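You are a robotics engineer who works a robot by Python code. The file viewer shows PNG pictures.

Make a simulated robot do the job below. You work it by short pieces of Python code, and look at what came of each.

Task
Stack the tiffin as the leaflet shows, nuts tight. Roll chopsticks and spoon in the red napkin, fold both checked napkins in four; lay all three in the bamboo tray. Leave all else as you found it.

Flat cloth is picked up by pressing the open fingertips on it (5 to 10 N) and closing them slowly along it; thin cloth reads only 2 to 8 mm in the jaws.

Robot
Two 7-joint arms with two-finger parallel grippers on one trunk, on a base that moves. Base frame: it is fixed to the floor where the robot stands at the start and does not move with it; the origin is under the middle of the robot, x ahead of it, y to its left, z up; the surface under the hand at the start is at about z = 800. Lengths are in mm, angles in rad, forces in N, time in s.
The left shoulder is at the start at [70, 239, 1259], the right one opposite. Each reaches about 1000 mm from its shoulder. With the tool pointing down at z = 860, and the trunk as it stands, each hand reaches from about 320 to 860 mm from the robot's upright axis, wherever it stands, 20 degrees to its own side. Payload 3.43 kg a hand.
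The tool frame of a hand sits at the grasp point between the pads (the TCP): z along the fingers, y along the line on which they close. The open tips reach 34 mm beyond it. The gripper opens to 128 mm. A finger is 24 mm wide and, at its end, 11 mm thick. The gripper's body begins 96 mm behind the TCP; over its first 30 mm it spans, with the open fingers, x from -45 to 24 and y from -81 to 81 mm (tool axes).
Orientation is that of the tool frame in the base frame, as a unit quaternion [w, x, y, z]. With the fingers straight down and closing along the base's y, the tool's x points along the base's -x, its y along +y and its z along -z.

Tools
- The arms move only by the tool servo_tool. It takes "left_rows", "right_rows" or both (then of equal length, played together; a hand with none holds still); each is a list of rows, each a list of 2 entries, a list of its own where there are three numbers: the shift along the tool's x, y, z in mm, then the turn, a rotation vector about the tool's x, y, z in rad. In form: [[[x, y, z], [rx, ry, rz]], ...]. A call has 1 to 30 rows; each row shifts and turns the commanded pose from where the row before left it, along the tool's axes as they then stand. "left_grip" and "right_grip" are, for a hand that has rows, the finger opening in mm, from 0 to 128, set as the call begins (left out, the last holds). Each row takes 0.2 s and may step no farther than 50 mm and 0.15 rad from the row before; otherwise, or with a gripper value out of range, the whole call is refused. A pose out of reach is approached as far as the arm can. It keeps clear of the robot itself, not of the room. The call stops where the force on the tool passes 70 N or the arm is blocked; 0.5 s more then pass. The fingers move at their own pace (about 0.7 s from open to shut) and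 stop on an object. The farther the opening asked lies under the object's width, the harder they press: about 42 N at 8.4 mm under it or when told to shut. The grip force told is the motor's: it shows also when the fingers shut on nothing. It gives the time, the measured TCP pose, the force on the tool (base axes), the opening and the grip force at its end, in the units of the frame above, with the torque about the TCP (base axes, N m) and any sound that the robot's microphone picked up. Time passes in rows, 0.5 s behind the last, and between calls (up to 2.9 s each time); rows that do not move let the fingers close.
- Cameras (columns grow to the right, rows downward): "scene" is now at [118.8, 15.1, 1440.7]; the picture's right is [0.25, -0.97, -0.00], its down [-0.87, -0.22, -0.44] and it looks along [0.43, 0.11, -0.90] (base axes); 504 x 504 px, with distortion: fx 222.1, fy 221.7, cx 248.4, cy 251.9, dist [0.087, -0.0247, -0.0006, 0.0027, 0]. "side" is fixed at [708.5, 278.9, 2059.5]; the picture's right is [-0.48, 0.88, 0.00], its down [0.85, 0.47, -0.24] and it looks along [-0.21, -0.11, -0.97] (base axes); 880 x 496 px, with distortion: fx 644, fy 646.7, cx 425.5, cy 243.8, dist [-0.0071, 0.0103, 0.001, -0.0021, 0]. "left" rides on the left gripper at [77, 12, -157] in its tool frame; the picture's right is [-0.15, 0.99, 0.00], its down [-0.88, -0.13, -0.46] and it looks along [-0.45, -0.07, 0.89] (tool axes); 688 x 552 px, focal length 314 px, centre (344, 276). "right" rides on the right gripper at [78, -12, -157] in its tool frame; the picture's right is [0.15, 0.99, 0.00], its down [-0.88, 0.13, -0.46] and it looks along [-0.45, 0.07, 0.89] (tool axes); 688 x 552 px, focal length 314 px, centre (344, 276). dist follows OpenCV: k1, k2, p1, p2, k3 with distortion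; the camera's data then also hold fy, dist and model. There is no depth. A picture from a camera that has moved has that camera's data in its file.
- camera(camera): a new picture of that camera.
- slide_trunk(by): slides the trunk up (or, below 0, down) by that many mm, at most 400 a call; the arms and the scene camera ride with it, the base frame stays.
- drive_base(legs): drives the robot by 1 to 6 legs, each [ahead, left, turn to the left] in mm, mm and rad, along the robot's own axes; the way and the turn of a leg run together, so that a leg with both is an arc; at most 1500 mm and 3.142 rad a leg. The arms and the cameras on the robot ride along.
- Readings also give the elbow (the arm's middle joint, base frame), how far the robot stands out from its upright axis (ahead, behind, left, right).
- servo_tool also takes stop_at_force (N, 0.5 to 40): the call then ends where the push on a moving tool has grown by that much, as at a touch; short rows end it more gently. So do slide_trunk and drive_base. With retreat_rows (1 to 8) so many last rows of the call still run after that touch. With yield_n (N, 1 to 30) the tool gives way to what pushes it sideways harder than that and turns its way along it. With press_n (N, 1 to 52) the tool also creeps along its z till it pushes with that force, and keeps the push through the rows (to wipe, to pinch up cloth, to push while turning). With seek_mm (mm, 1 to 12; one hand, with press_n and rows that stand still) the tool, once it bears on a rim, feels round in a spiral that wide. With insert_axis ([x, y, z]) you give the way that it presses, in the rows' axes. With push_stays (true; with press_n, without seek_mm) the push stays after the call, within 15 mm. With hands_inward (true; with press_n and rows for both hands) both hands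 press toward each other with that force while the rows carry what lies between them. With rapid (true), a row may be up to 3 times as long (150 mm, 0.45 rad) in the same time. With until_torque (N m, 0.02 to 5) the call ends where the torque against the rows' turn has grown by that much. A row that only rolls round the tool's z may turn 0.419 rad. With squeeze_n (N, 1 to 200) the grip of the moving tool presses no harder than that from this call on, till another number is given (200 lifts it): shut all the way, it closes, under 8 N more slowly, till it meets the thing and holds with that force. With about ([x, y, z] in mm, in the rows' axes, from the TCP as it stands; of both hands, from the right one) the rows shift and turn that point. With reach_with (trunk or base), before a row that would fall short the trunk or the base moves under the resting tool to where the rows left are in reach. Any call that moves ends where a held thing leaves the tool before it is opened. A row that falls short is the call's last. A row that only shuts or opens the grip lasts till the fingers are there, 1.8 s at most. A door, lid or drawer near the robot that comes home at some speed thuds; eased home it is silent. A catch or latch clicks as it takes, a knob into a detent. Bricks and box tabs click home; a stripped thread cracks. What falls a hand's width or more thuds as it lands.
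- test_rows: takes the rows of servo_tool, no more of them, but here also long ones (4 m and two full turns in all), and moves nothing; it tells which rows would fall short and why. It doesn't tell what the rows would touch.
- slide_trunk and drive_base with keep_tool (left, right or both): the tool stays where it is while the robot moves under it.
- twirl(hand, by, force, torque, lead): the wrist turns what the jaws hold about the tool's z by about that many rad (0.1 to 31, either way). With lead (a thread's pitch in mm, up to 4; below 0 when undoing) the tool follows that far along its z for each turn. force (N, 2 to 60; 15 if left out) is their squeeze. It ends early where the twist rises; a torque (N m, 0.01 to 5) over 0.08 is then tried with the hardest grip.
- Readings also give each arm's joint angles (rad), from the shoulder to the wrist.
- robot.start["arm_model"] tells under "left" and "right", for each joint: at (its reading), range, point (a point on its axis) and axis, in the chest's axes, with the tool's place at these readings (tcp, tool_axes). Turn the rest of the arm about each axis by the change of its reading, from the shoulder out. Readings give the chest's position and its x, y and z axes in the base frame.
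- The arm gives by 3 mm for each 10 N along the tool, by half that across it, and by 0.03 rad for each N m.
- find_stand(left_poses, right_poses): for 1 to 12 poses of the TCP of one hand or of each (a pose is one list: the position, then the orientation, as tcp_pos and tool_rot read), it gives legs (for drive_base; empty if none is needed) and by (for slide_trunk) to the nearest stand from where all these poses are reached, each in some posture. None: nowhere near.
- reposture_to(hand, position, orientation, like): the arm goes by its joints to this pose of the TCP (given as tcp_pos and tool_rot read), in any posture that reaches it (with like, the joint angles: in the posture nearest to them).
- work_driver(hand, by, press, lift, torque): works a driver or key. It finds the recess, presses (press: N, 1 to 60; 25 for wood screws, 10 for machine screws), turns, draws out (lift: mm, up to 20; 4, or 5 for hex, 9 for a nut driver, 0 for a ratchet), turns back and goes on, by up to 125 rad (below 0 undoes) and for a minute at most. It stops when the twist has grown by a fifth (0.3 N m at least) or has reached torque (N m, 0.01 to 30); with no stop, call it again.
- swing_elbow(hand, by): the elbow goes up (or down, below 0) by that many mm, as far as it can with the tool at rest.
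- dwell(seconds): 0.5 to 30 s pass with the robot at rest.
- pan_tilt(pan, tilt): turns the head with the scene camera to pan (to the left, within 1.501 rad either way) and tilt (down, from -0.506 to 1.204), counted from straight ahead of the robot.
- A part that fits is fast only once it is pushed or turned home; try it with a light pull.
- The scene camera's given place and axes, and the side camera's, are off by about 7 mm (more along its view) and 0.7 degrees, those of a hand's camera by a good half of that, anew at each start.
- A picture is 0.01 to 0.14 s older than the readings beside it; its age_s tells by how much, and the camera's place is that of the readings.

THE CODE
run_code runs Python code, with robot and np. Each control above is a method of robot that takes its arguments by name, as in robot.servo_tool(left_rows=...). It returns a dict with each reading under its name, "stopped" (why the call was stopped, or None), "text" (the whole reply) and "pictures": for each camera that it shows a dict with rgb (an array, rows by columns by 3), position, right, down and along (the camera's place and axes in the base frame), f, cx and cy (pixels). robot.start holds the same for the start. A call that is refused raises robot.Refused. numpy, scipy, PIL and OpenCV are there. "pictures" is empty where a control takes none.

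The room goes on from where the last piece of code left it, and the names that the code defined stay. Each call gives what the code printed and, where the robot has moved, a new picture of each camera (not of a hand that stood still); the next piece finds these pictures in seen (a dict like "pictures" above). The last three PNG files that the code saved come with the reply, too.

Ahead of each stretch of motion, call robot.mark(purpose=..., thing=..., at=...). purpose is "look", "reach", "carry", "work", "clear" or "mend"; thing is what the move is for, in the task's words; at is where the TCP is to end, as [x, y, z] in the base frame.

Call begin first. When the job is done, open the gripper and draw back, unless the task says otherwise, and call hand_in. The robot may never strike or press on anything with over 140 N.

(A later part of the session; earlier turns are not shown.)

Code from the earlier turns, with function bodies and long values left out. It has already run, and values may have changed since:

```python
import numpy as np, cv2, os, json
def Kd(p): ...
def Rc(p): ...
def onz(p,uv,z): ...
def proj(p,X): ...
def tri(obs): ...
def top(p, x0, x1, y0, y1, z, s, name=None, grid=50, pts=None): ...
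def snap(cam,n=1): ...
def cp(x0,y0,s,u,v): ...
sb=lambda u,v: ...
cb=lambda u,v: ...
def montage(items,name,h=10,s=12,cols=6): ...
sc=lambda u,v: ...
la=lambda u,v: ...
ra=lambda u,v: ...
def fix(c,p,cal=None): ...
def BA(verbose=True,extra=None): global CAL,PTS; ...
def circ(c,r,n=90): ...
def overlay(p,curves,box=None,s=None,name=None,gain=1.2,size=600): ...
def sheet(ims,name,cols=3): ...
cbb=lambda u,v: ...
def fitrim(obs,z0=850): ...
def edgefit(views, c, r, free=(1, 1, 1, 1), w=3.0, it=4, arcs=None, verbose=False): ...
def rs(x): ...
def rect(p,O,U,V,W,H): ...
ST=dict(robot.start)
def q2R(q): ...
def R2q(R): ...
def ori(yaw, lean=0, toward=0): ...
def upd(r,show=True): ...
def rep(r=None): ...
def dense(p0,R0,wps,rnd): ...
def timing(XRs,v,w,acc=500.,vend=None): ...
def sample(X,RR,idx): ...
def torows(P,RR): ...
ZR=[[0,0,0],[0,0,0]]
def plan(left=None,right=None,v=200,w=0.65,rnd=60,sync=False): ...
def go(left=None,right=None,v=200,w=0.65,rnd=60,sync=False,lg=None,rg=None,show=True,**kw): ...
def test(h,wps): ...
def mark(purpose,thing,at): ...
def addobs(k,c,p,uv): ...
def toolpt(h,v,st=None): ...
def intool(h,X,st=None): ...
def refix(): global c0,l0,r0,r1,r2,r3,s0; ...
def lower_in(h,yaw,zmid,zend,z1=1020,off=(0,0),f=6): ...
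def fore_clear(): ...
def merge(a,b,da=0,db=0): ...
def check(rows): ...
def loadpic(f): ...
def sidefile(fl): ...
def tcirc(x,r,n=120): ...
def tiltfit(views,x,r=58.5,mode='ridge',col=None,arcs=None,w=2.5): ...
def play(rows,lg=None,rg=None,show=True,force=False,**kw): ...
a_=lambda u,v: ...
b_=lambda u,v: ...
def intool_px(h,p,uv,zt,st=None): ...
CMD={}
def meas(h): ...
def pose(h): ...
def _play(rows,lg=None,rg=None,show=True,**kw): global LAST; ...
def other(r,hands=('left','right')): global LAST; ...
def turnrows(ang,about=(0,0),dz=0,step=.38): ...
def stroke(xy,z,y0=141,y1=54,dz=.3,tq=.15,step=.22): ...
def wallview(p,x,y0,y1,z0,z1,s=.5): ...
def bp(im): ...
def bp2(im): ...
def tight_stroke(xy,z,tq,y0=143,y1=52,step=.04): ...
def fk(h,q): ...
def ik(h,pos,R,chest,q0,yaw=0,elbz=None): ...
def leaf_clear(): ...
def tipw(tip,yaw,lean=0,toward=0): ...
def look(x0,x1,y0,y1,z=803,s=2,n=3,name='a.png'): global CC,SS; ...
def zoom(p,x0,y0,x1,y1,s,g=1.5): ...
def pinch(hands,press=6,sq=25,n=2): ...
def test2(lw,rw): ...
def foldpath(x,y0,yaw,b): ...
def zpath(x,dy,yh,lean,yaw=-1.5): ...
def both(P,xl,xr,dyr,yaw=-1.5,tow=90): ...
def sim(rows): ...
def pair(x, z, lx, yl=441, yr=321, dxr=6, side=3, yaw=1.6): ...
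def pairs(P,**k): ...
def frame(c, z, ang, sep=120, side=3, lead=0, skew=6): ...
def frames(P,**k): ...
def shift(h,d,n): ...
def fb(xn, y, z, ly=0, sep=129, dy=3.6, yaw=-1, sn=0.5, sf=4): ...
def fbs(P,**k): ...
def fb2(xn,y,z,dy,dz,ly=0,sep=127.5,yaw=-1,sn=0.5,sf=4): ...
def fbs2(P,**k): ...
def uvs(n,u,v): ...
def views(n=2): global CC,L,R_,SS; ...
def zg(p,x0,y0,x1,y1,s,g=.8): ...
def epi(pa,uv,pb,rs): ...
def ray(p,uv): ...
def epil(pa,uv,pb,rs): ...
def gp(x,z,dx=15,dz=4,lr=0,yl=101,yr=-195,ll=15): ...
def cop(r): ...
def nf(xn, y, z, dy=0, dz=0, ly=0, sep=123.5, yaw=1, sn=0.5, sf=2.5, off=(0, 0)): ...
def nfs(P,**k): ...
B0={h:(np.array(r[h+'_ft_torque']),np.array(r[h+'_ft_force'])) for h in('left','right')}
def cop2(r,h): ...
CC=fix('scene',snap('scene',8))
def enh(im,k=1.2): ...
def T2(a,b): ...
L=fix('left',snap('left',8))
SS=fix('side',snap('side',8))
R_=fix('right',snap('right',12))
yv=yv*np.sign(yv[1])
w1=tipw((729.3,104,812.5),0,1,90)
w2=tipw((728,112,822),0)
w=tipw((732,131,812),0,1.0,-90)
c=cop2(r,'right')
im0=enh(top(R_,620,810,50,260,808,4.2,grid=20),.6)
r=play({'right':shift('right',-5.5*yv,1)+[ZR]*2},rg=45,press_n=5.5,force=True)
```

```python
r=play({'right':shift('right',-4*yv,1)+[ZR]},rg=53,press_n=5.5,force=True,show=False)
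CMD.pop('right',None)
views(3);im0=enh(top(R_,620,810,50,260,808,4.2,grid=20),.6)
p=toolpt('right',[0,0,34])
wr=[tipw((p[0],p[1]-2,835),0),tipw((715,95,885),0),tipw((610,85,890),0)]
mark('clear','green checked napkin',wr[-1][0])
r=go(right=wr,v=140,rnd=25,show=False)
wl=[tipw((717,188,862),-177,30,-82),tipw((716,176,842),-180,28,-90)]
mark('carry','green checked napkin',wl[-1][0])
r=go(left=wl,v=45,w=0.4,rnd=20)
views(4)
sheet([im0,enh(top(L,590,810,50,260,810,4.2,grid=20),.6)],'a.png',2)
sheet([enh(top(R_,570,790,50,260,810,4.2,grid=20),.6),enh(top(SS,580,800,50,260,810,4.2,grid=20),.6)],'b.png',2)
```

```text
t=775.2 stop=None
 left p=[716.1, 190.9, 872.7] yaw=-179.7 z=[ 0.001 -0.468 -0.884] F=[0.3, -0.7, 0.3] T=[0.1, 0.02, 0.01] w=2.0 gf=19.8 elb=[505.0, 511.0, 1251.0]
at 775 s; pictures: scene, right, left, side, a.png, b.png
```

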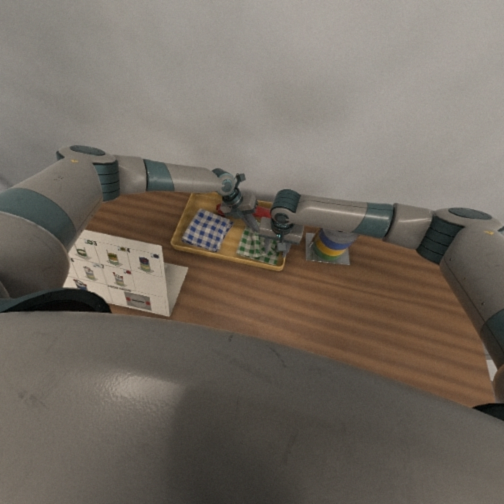

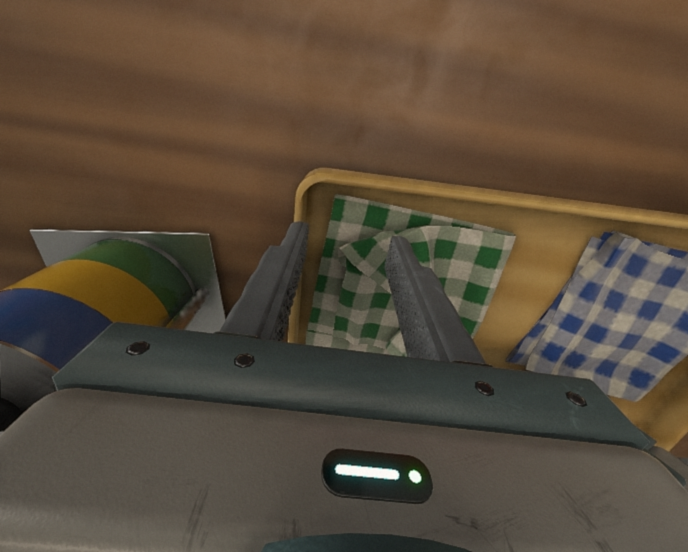

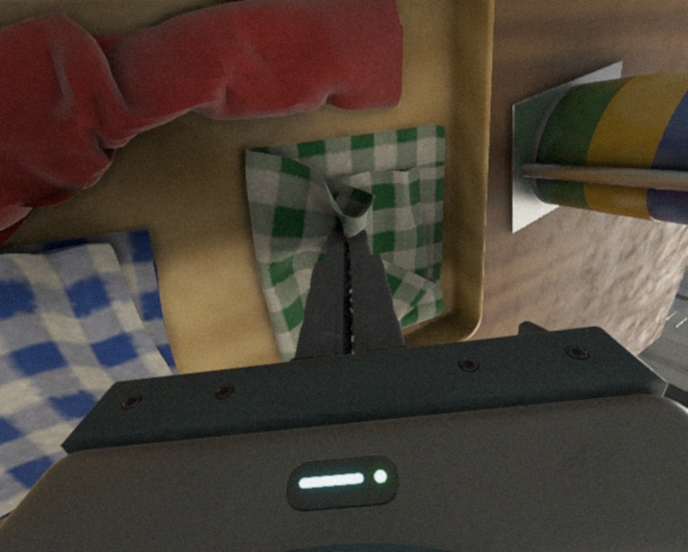

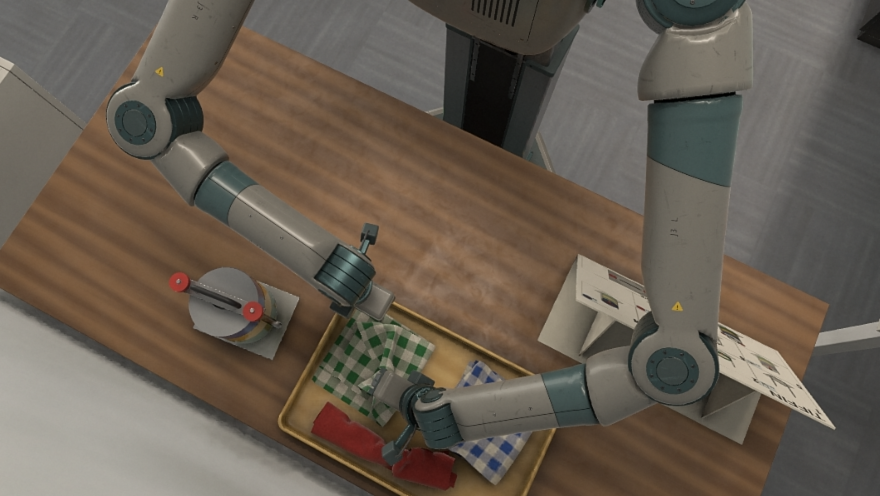

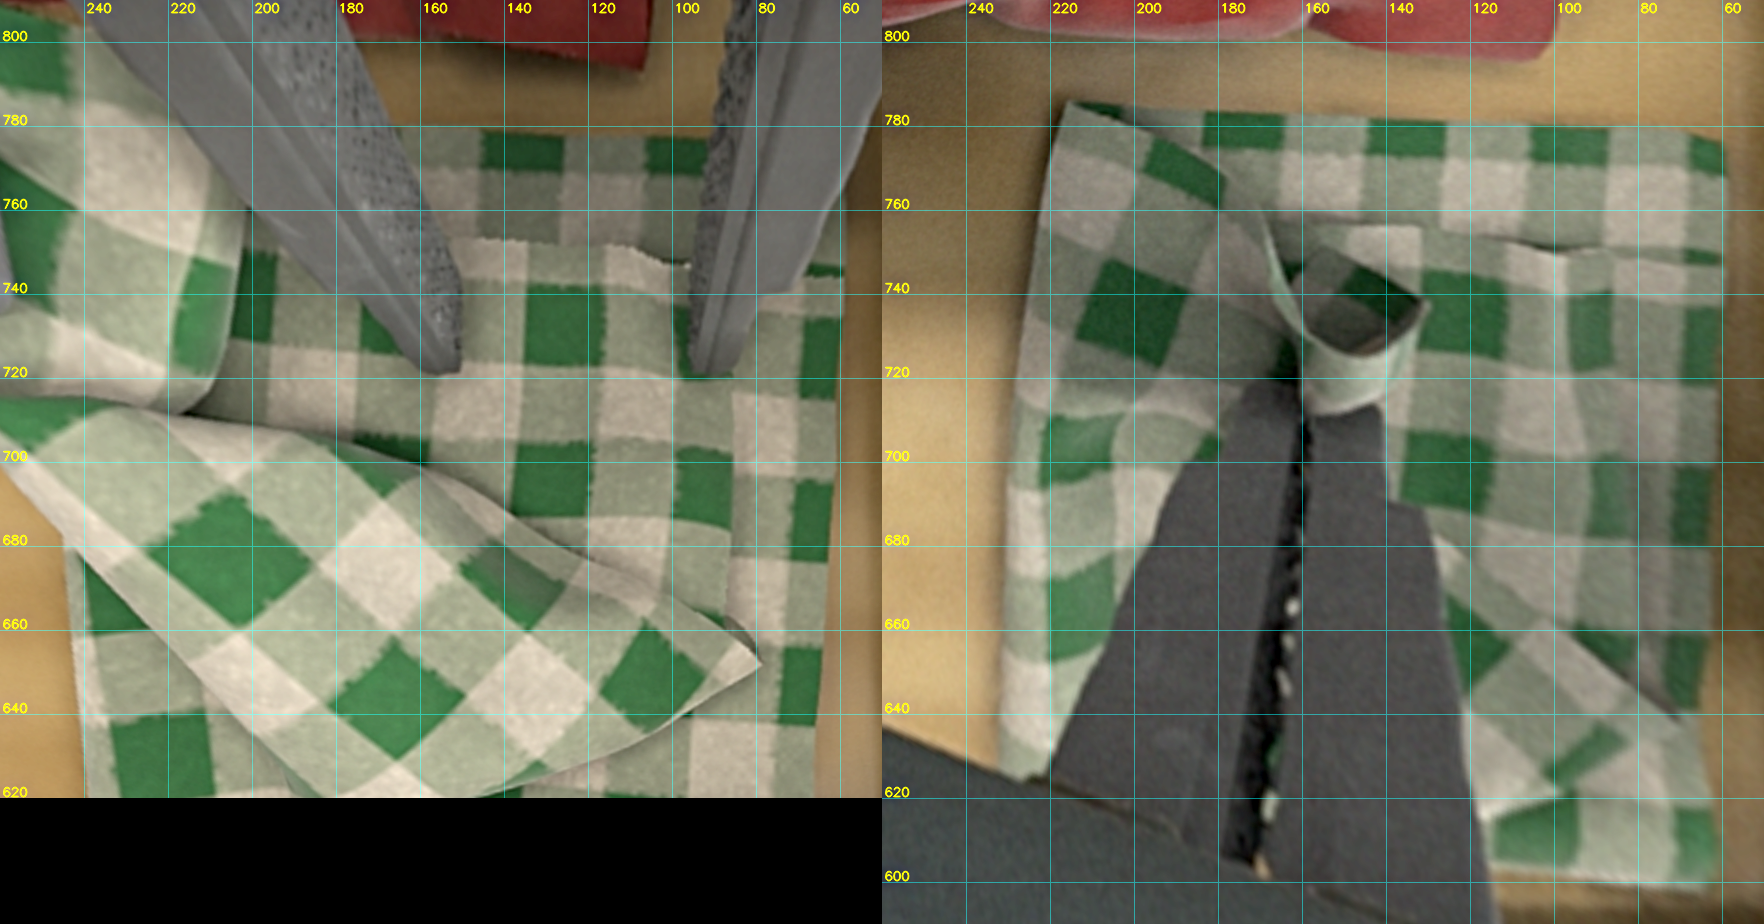

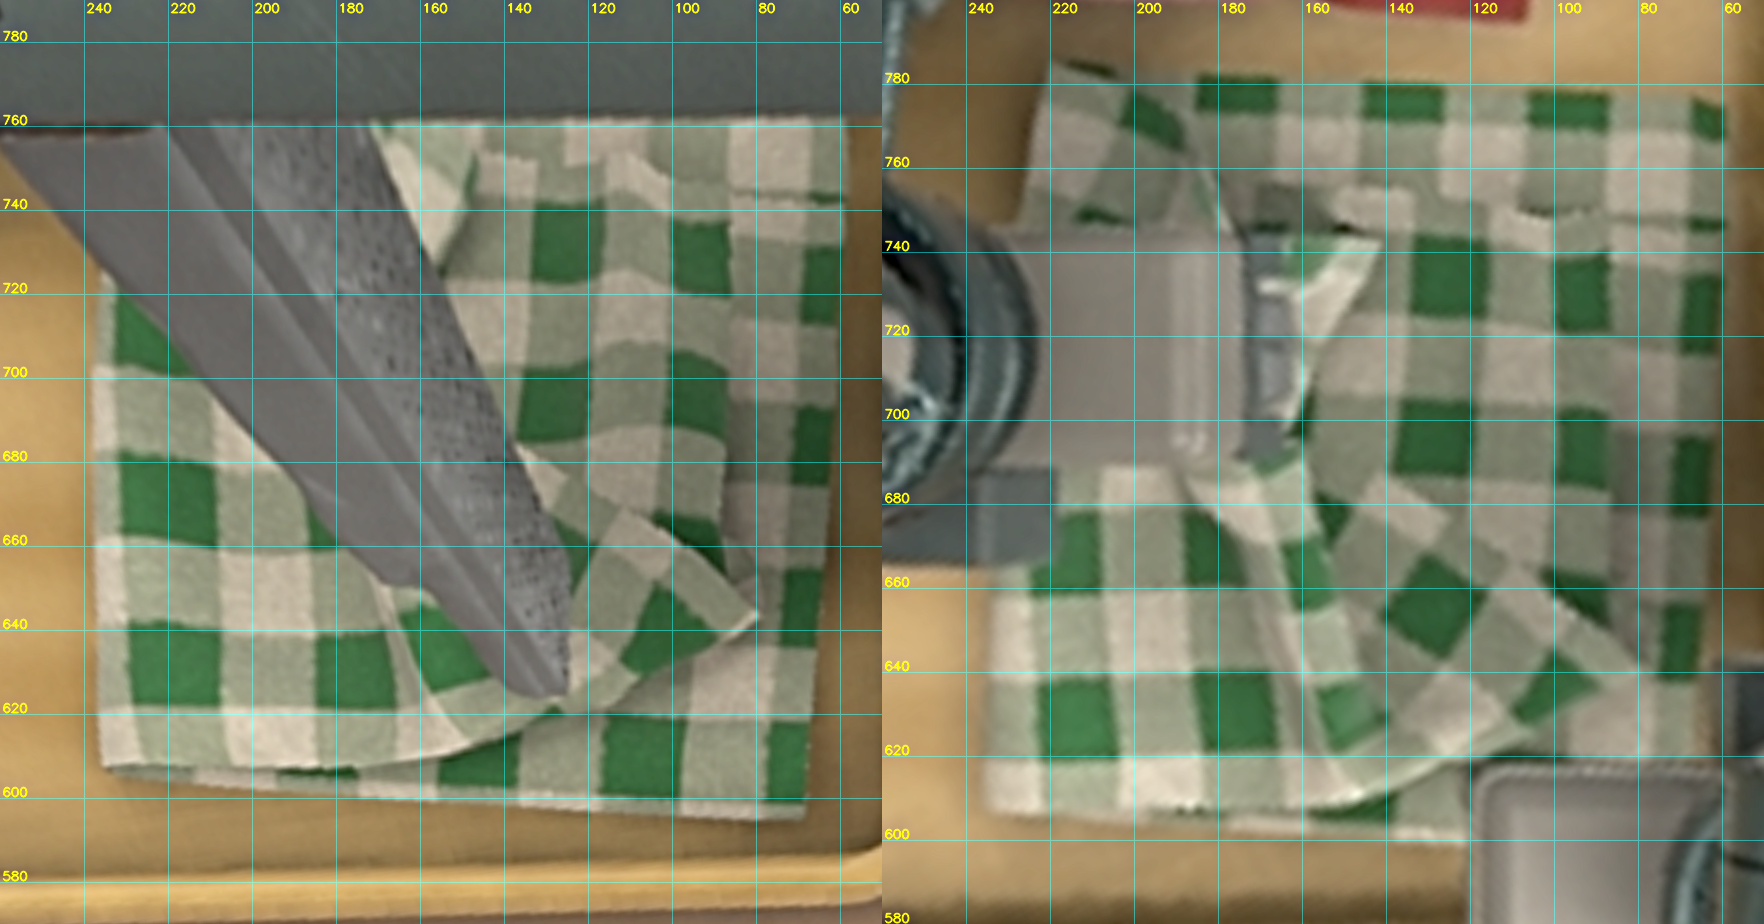

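```python
wl=[tipw((717,187,831),-180,37,-90),tipw((718,195,819.5),-180,43,-90)]
mark('carry','green checked napkin',wl[-1][0])
r=go(left=wl,v=45,w=0.3,rnd=10,stop_at_force=6)
print(toolpt('left',[0,0,34]),leaf_clear())
views(5)
sheet([enh(top(SS,580,800,50,260,810,4.2,grid=20),.6),enh(top(L,590,810,50,260,810,4.2,grid=20),.6)],'a.png',2)
sheet([zg(R_,300,180,530,370,4,.8),zg(CC,228,205,290,268,12,.8)],'b.png',2)
```

```text
TEST: left hand would fall short: row 6 (row 6: joint 7 at its end (1 is at the shoulder); short by 3.0 mm and 0.017 rad; another posture of the arm reaches the last pose; with reach_with the robot looks for a place from which the rows are in reach)
[716.13274568 175.00197357 842.64585414] (175, 192)
at 775 s; pictures: scene, side, a.png, b.png
```

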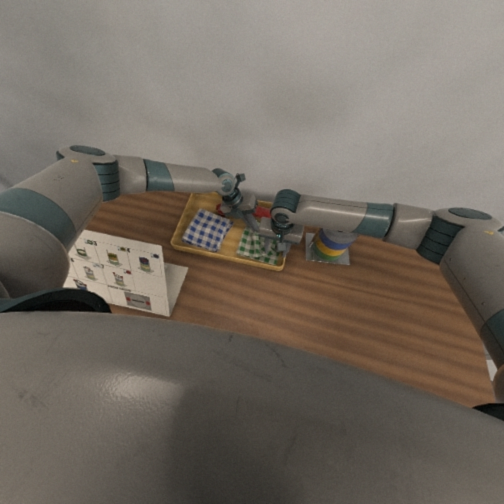

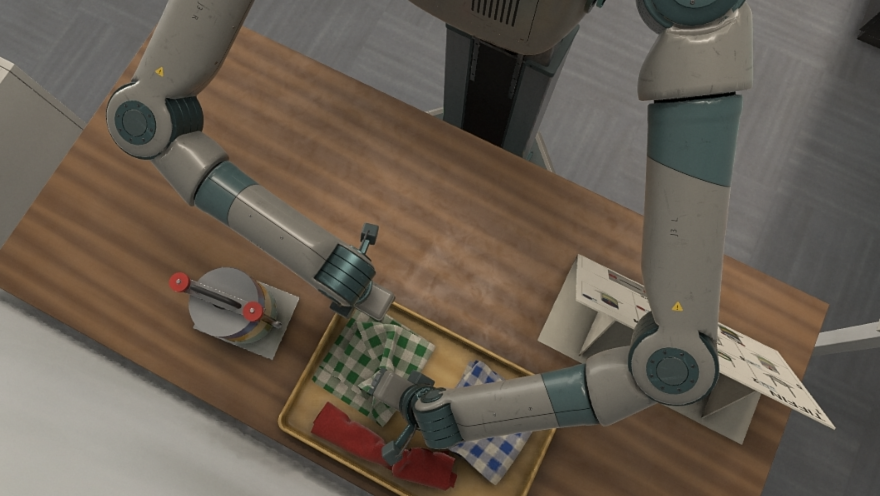

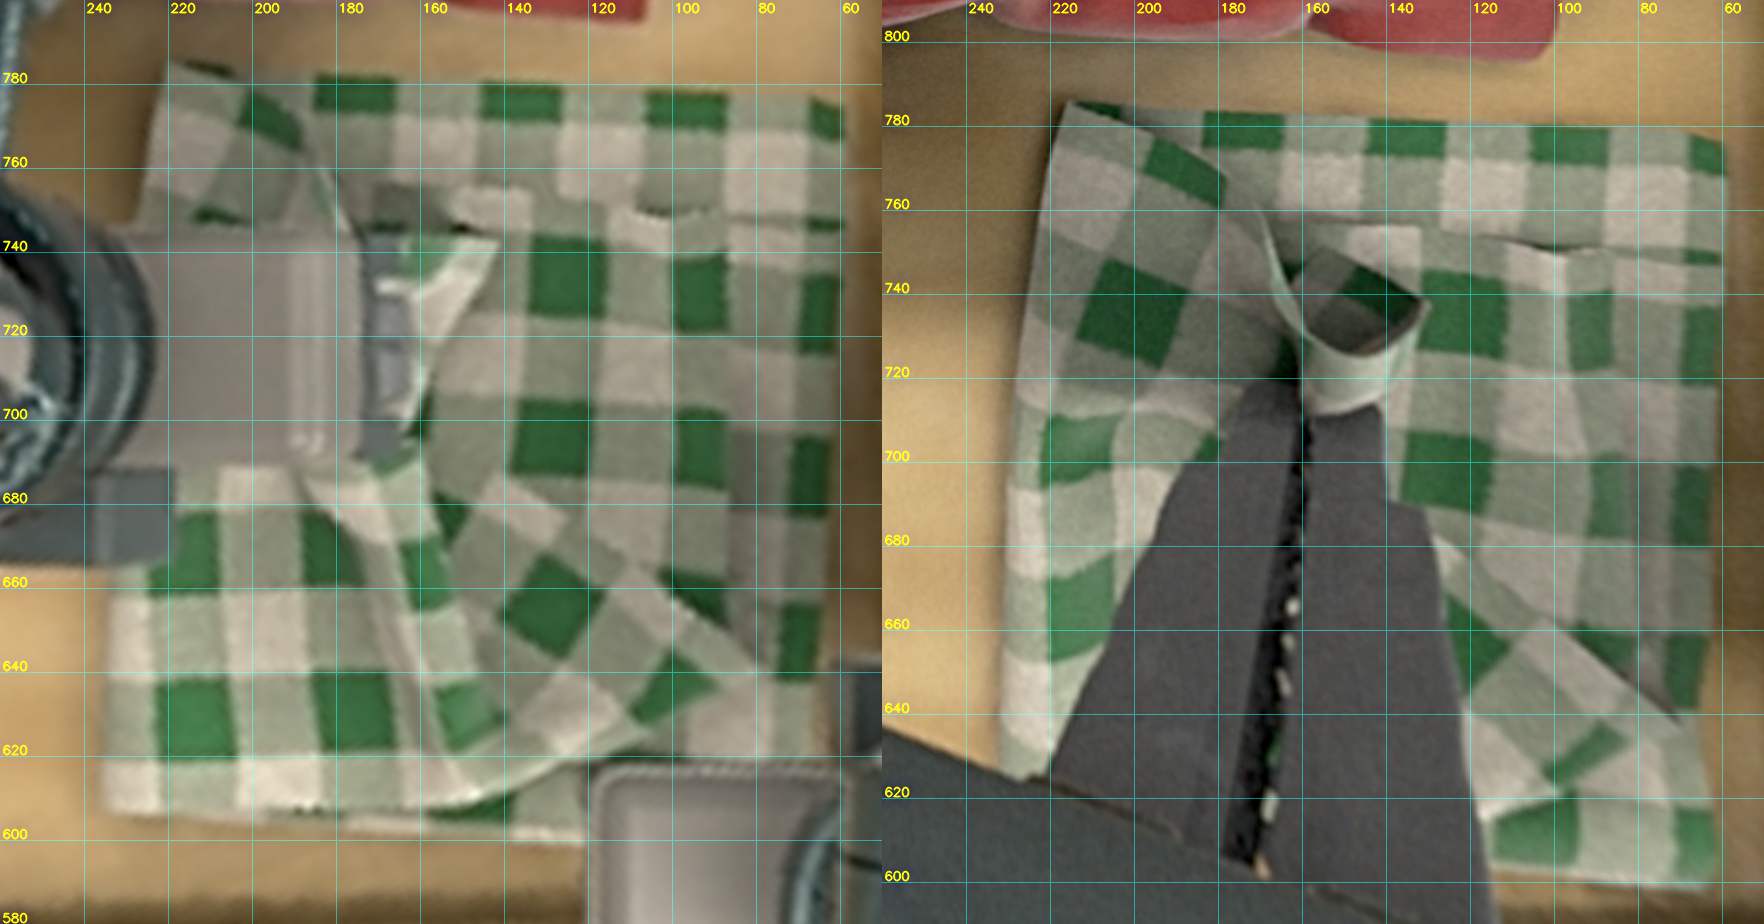

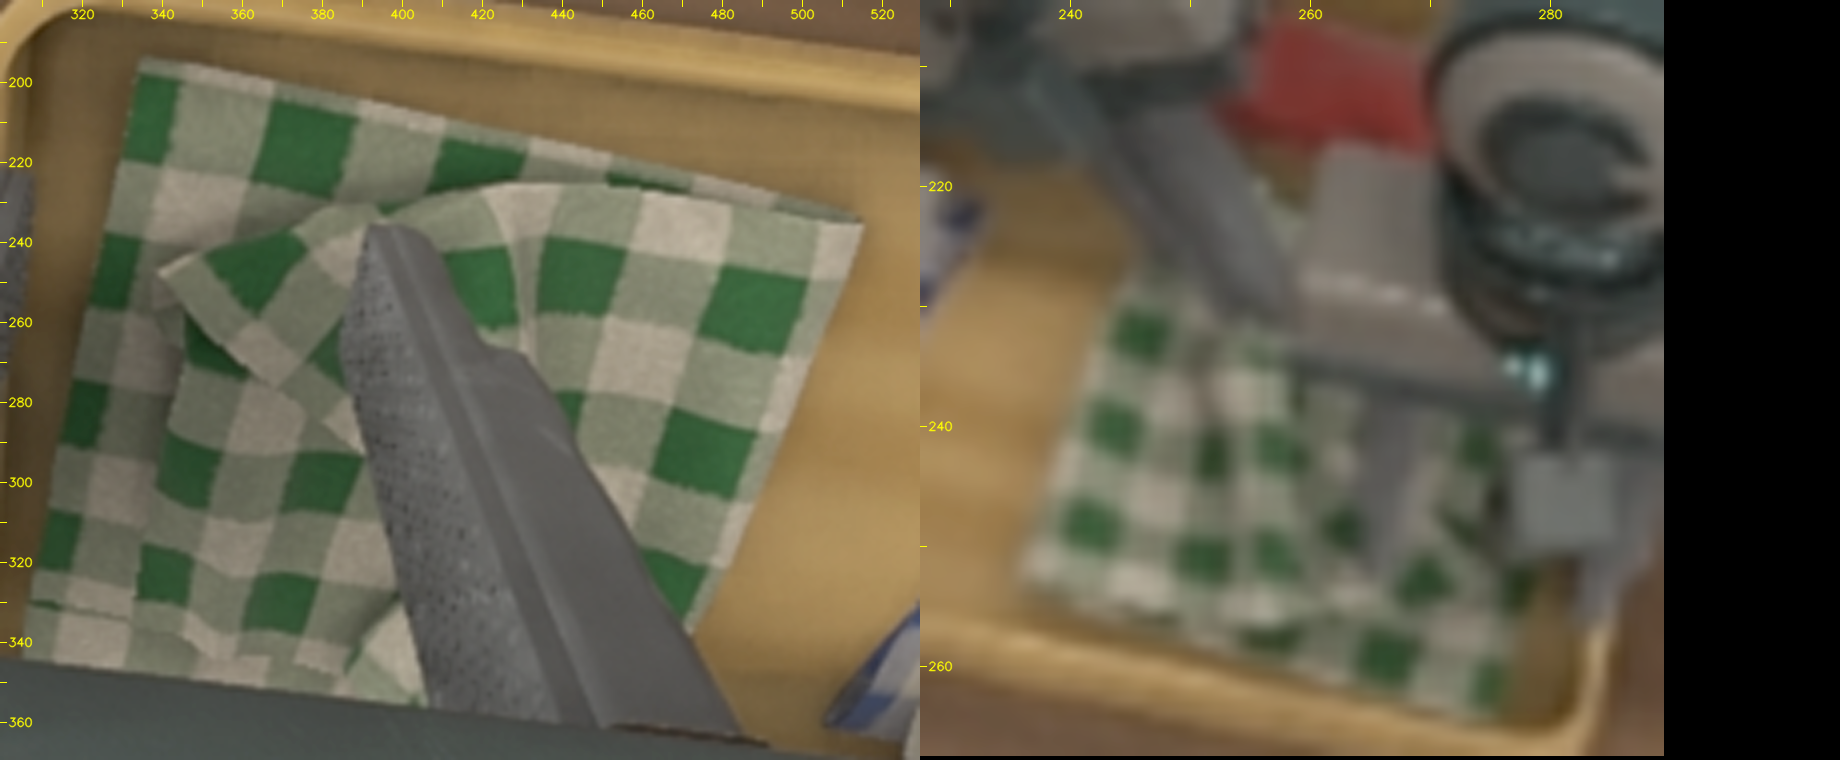

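```python
wl=[tipw((717,192,833),-177,35,-87),tipw((718,204,819),-175,39,-85)]
mark('carry','green checked napkin',wl[-1][0])
r=go(left=wl,v=45,w=0.3,rnd=10,stop_at_force=6)
print(toolpt('left',[0,0,34]),leaf_clear())
views(5)
sheet([enh(top(SS,580,800,50,260,810,4.2,grid=20),.6),enh(top(L,590,810,50,260,810,4.2,grid=20),.6)],'a.png',2)
sheet([zg(R_,300,180,530,370,4,.8),zg(CC,228,205,290,268,12,.8)],'b.png',2)
```

```text
t=777.5 stop=None
 left p=[715.9, 225.5, 844.8] yaw=-175.4 z=[ 0.056 -0.63  -0.775] F=[0.8, -1.5, 1.3] T=[0.16, 0.1, -0.05] w=2.0 gf=19.9 elb=[461.0, 533.0, 1211.0]
[717.81321713 204.09538581 818.45266443] (119, 145)
at 778 s; pictures: scene, left, side, a.png, b.png
```

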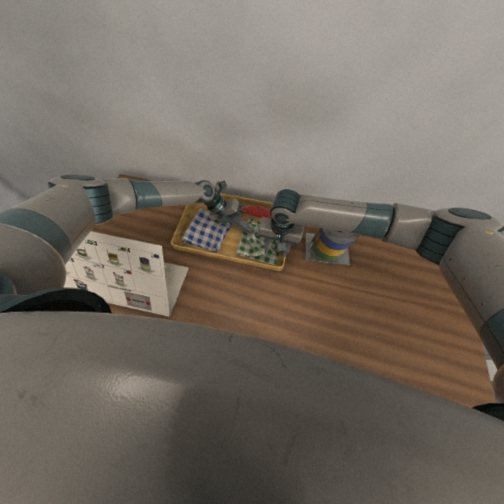

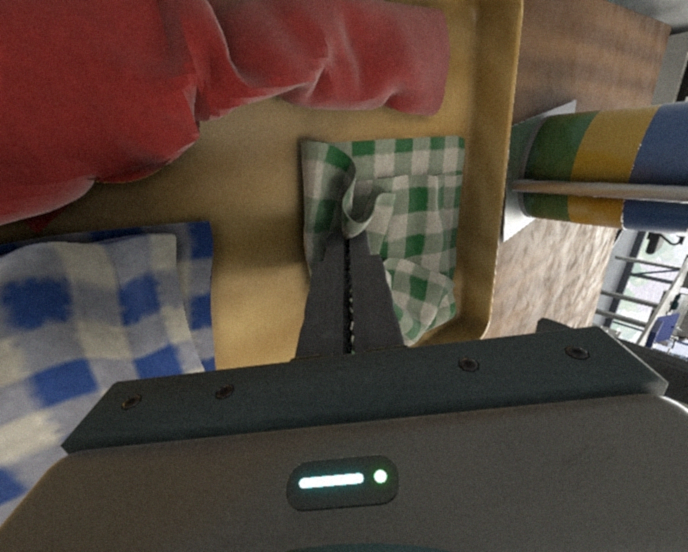

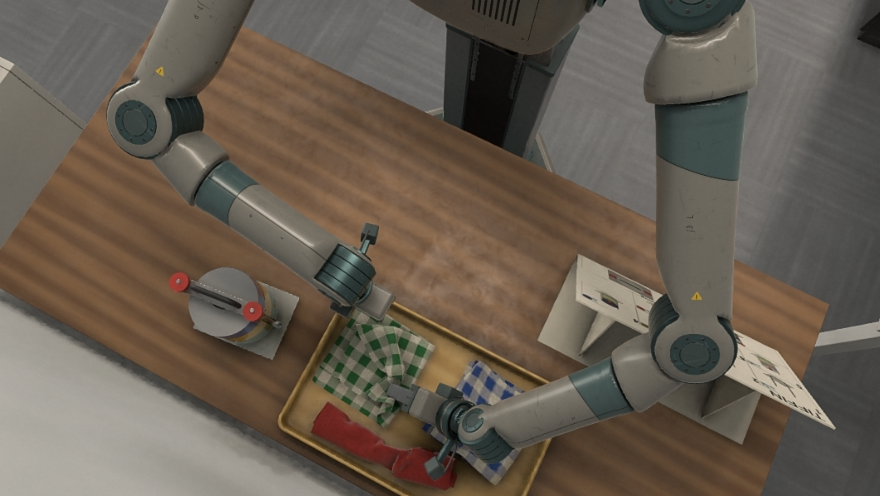

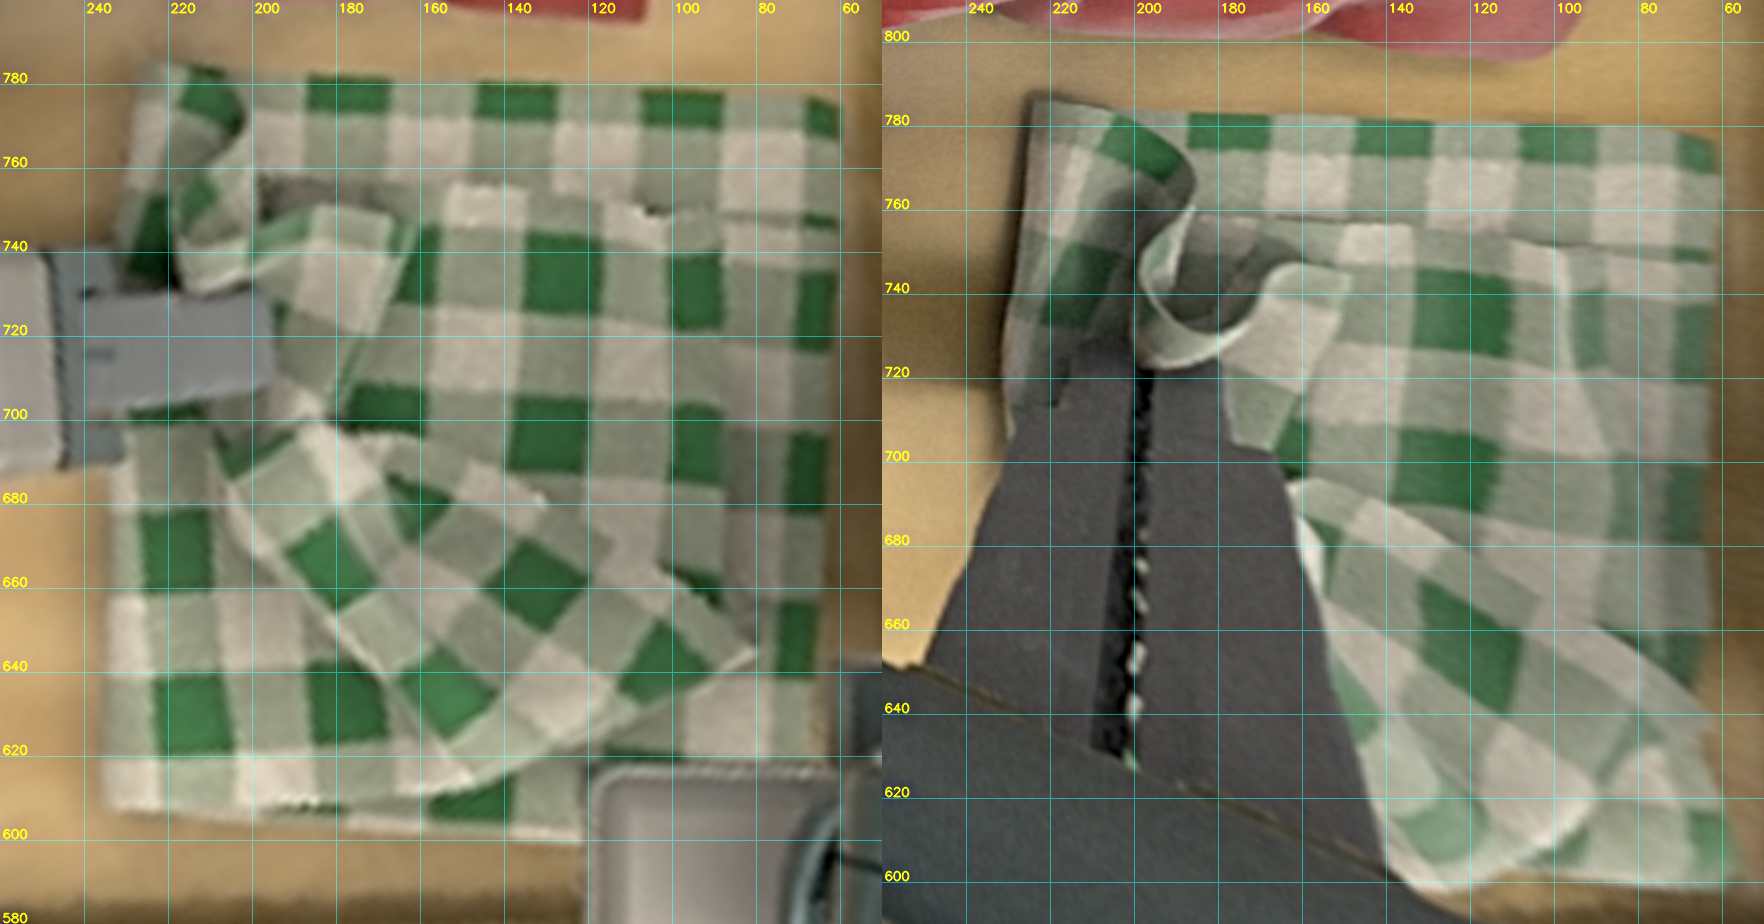

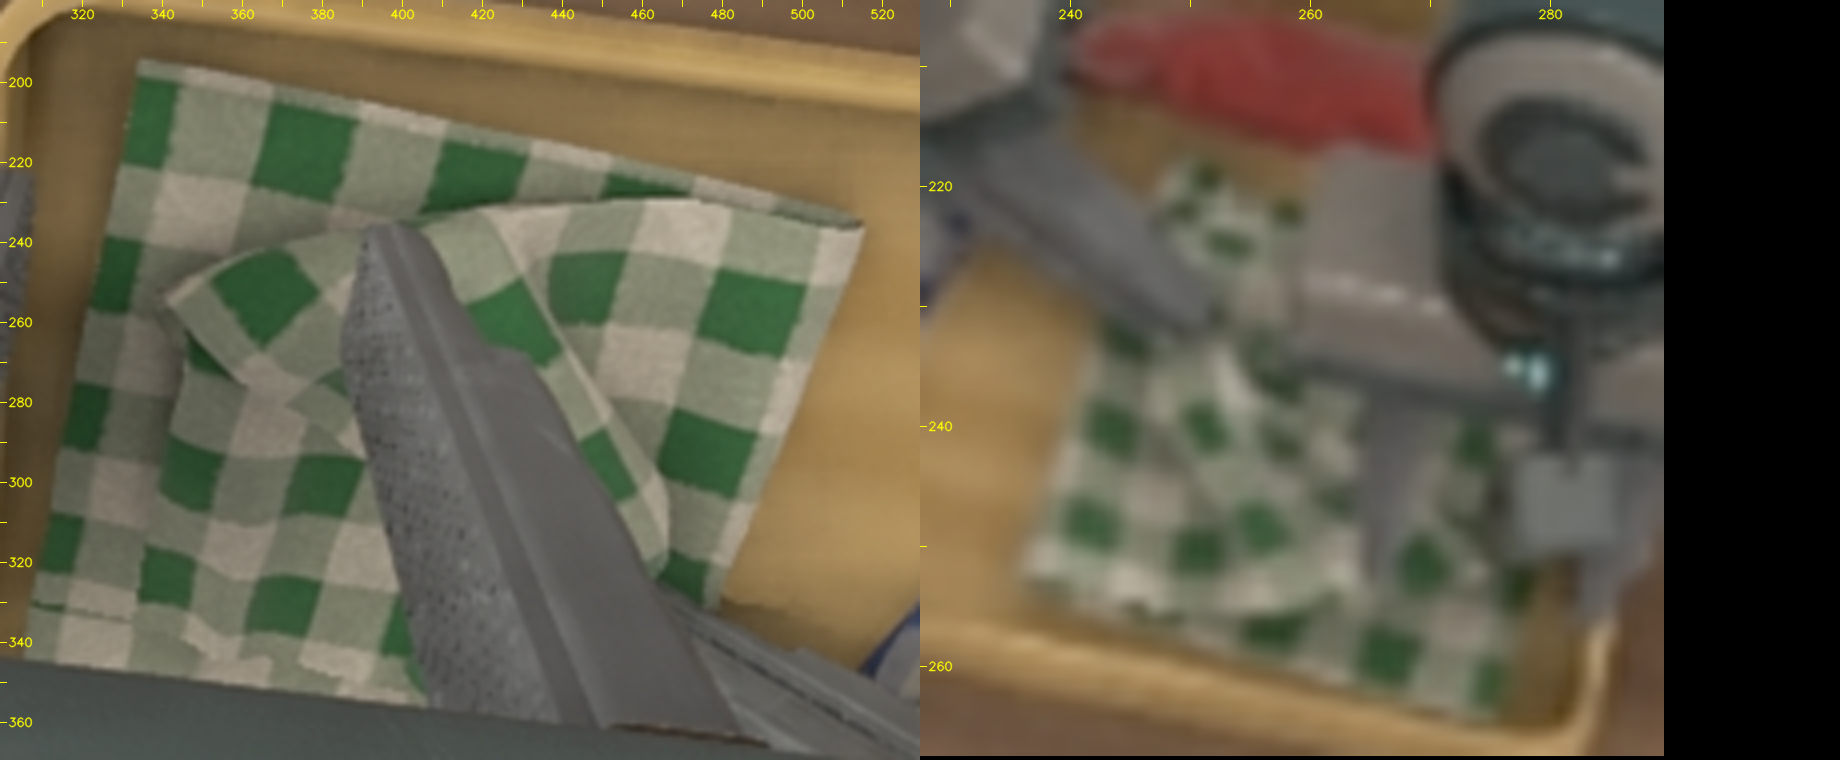

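```python
B0['left']=(np.array(ST['left_ft_torque']),np.array(ST['left_ft_force']))
w=tipw((661,128,836),0,10,15)
mark('reach','green checked napkin',w[0])
r=go(right=[tipw((645,115,865),0,7,15),w],v=110,rnd=25,rg=3,show=False)
print(toolpt('right',[0,0,34]),ST['right_grip_width'])
mark('work','green checked napkin',pose('left')[0])
r=play({'left':shift('left',[0,0,-6],4)},stop_at_force=5,force=True)
CMD.pop('left',None);print(toolpt('left',[0,0,34]))
B0['right']=(np.array(ST['right_ft_torque']),np.array(ST['right_ft_force']))
views(4)
sheet([enh(top(R_,570,790,50,260,812,4.2,grid=20),.6),enh(top(L,590,810,50,260,810,4.2,grid=20),.6)],'a.png',2)
```

```text
[660.32294475 126.59906832 835.19336015] 2.8
t=780.7 stop=stopped in row 4 (left hand): the force on the tool changed by as much as was asked; the commanded pose now lies on the row's line, as far along as the tool got
 left p=[716.4, 224.9, 842.9] yaw=-175.3 z=[ 0.054 -0.63  -0.775] F=[0.1, -1.1, 2.8] T=[0.21, 0.12, -0.06] w=2.0 gf=19.6 elb=[461.0, 531.0, 1209.0]
[718.24925339 203.49206845 816.55079263]
at 781 s; pictures: scene, right, side, a.png
```

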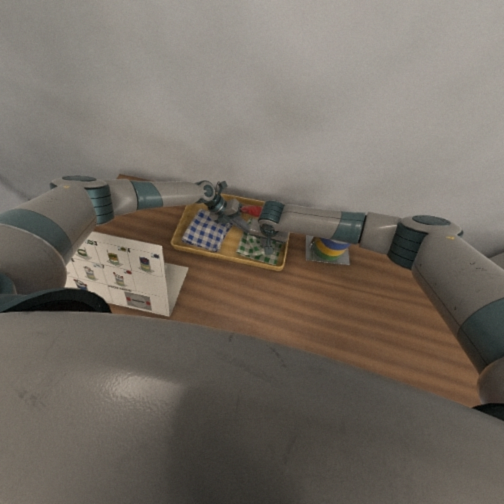

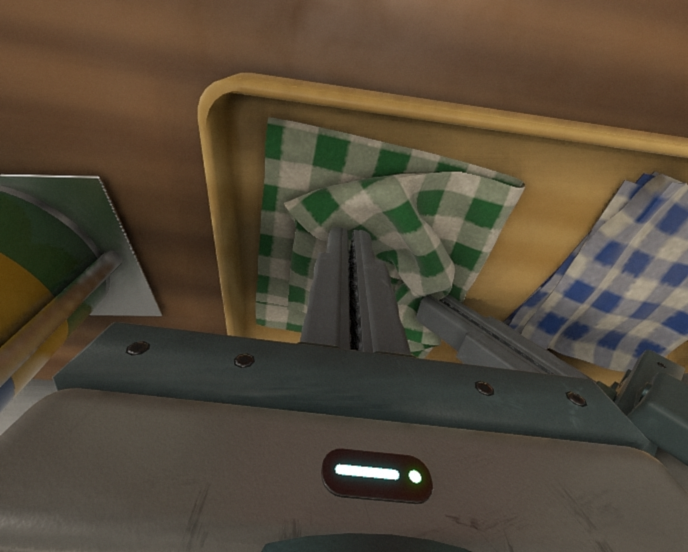

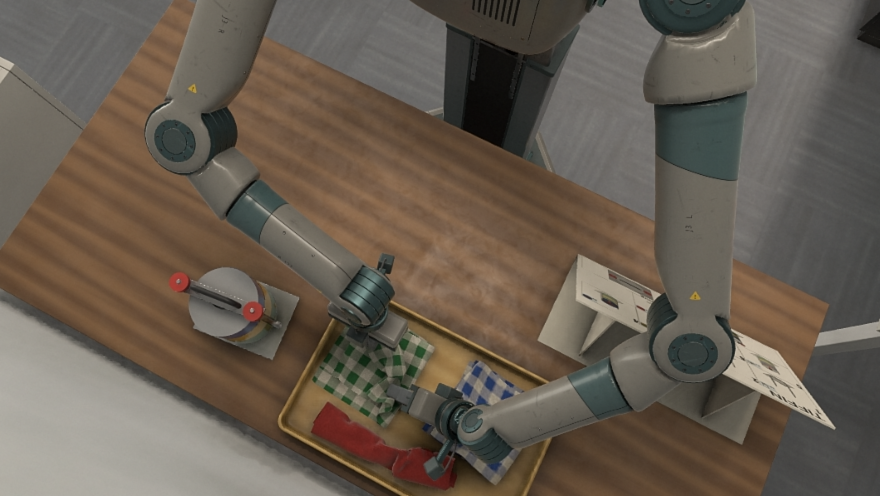

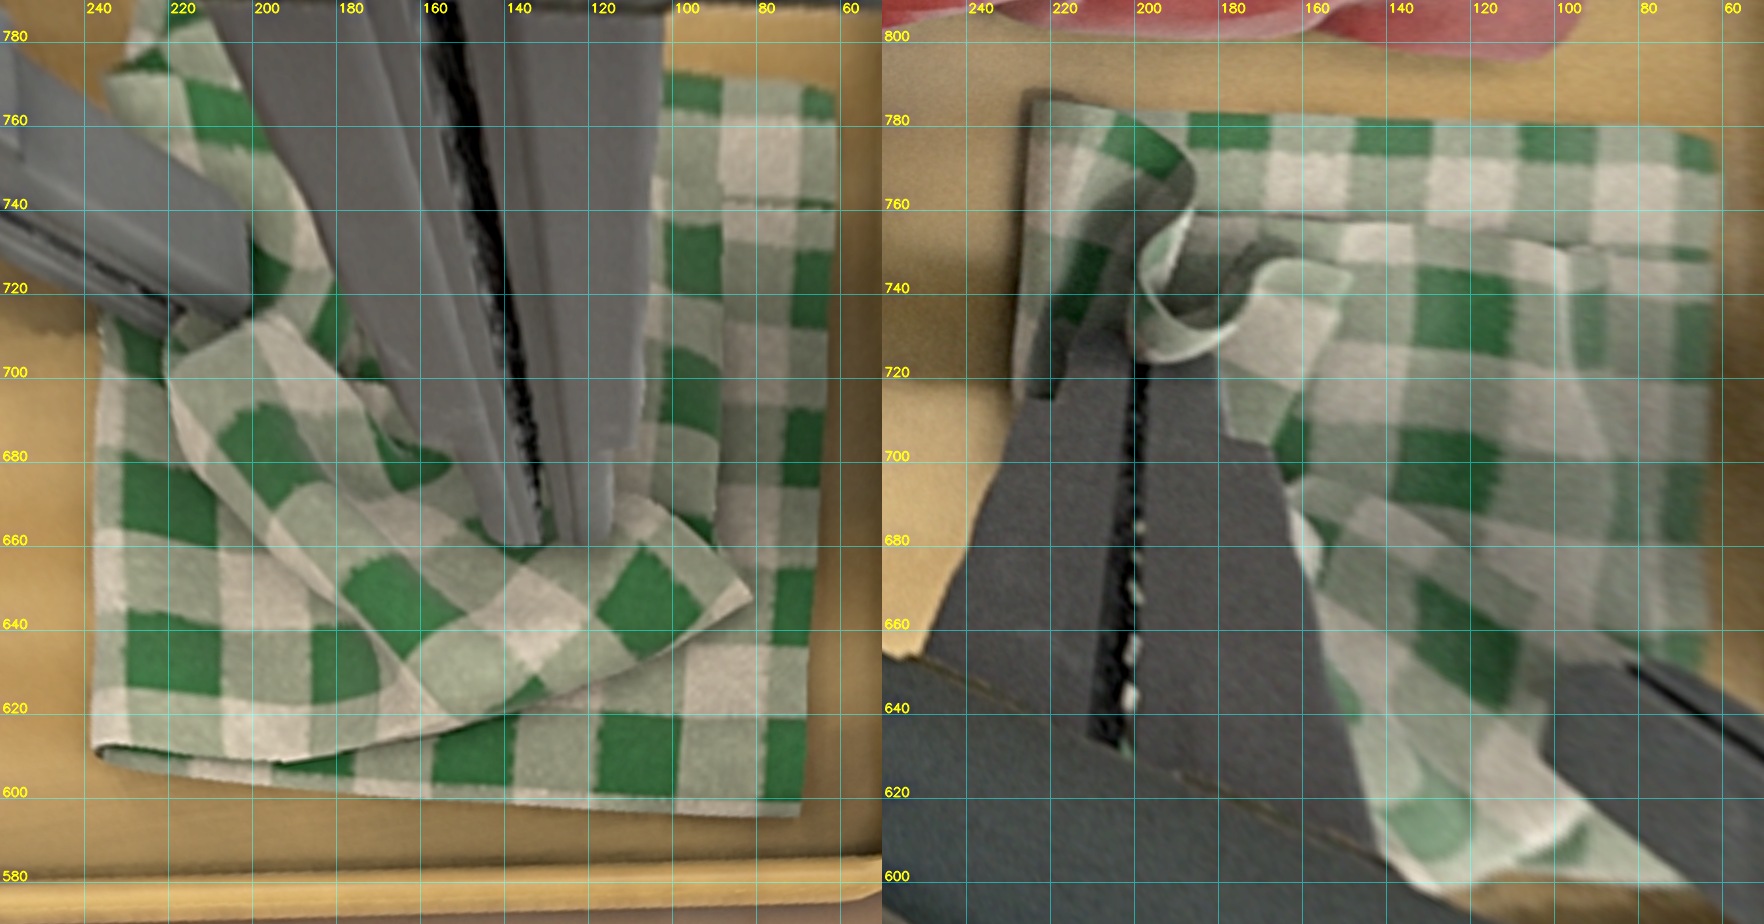

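```python
w=tipw((664,130,814),0,10,15)
mark('work','green checked napkin',tipw((638,112,811),0,10,15)[0])
rr=plan(None,[w],v=45)['right'];ll=shift('left',[0,0,-2.2],2);ll+=[ZR]*(len(rr)-2)
r=play({'left':ll,'right':rr},force=True)
r=play({'right':[ZR]*3},press_n=3,force=True)
CMD.pop('right',None);print(toolpt('right',[0,0,34]))
r=play({'right':shift('right',[-25,-17,0],5)+[ZR]},press_n=3,force=True)
CMD.pop('right',None);print(toolpt('right',[0,0,34]),ST['left_ft_force'])
views(4)
sheet([enh(top(R_,570,790,50,260,812,4.2,grid=20),.6),enh(top(SS,580,800,50,260,810,4.2,grid=20),.6)],'a.png',2)
```

```text
t=781.7 stop=None
 left p=[716.0, 225.2, 842.7] yaw=-175.4 z=[ 0.056 -0.631 -0.774] F=[1.0, -1.4, 4.7] T=[0.11, 0.13, -0.08] w=2.0 gf=19.8 elb=[461.0, 531.0, 1209.0]
 right p=[658.4, 127.6, 847.5] yaw=0.4 z=[ 0.167  0.038 -0.985] F=[0.1, -0.9, 0.2] T=[0.15, -0.02, 0.04] w=2.8 gf=0.0 elb=[533.0, -189.0, 1200.0]
t=782.7 stop=None
 right p=[658.4, 127.7, 844.9] yaw=0.4 z=[ 0.167  0.038 -0.985] F=[0.3, -0.7, 1.1] T=[0.11, 0.05, 0.02] w=2.8 gf=0.0 elb=[533.0, -188.0, 1199.0]
[664.08977134 128.99898733 811.40464011]
t=784.2 stop=None
 right p=[636.0, 112.4, 844.2] yaw=0.5 z=[ 0.171  0.042 -0.984] F=[2.7, 1.8, 5.9] T=[0.07, 0.04, 0.03] w=2.5 gf=0.1 elb=[526.0, -210.0, 1193.0]
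[641.82112732 113.84003072 810.73298955] [0.8, -1.7, 4.7]
at 785 s; pictures: scene, right, side, a.png
```

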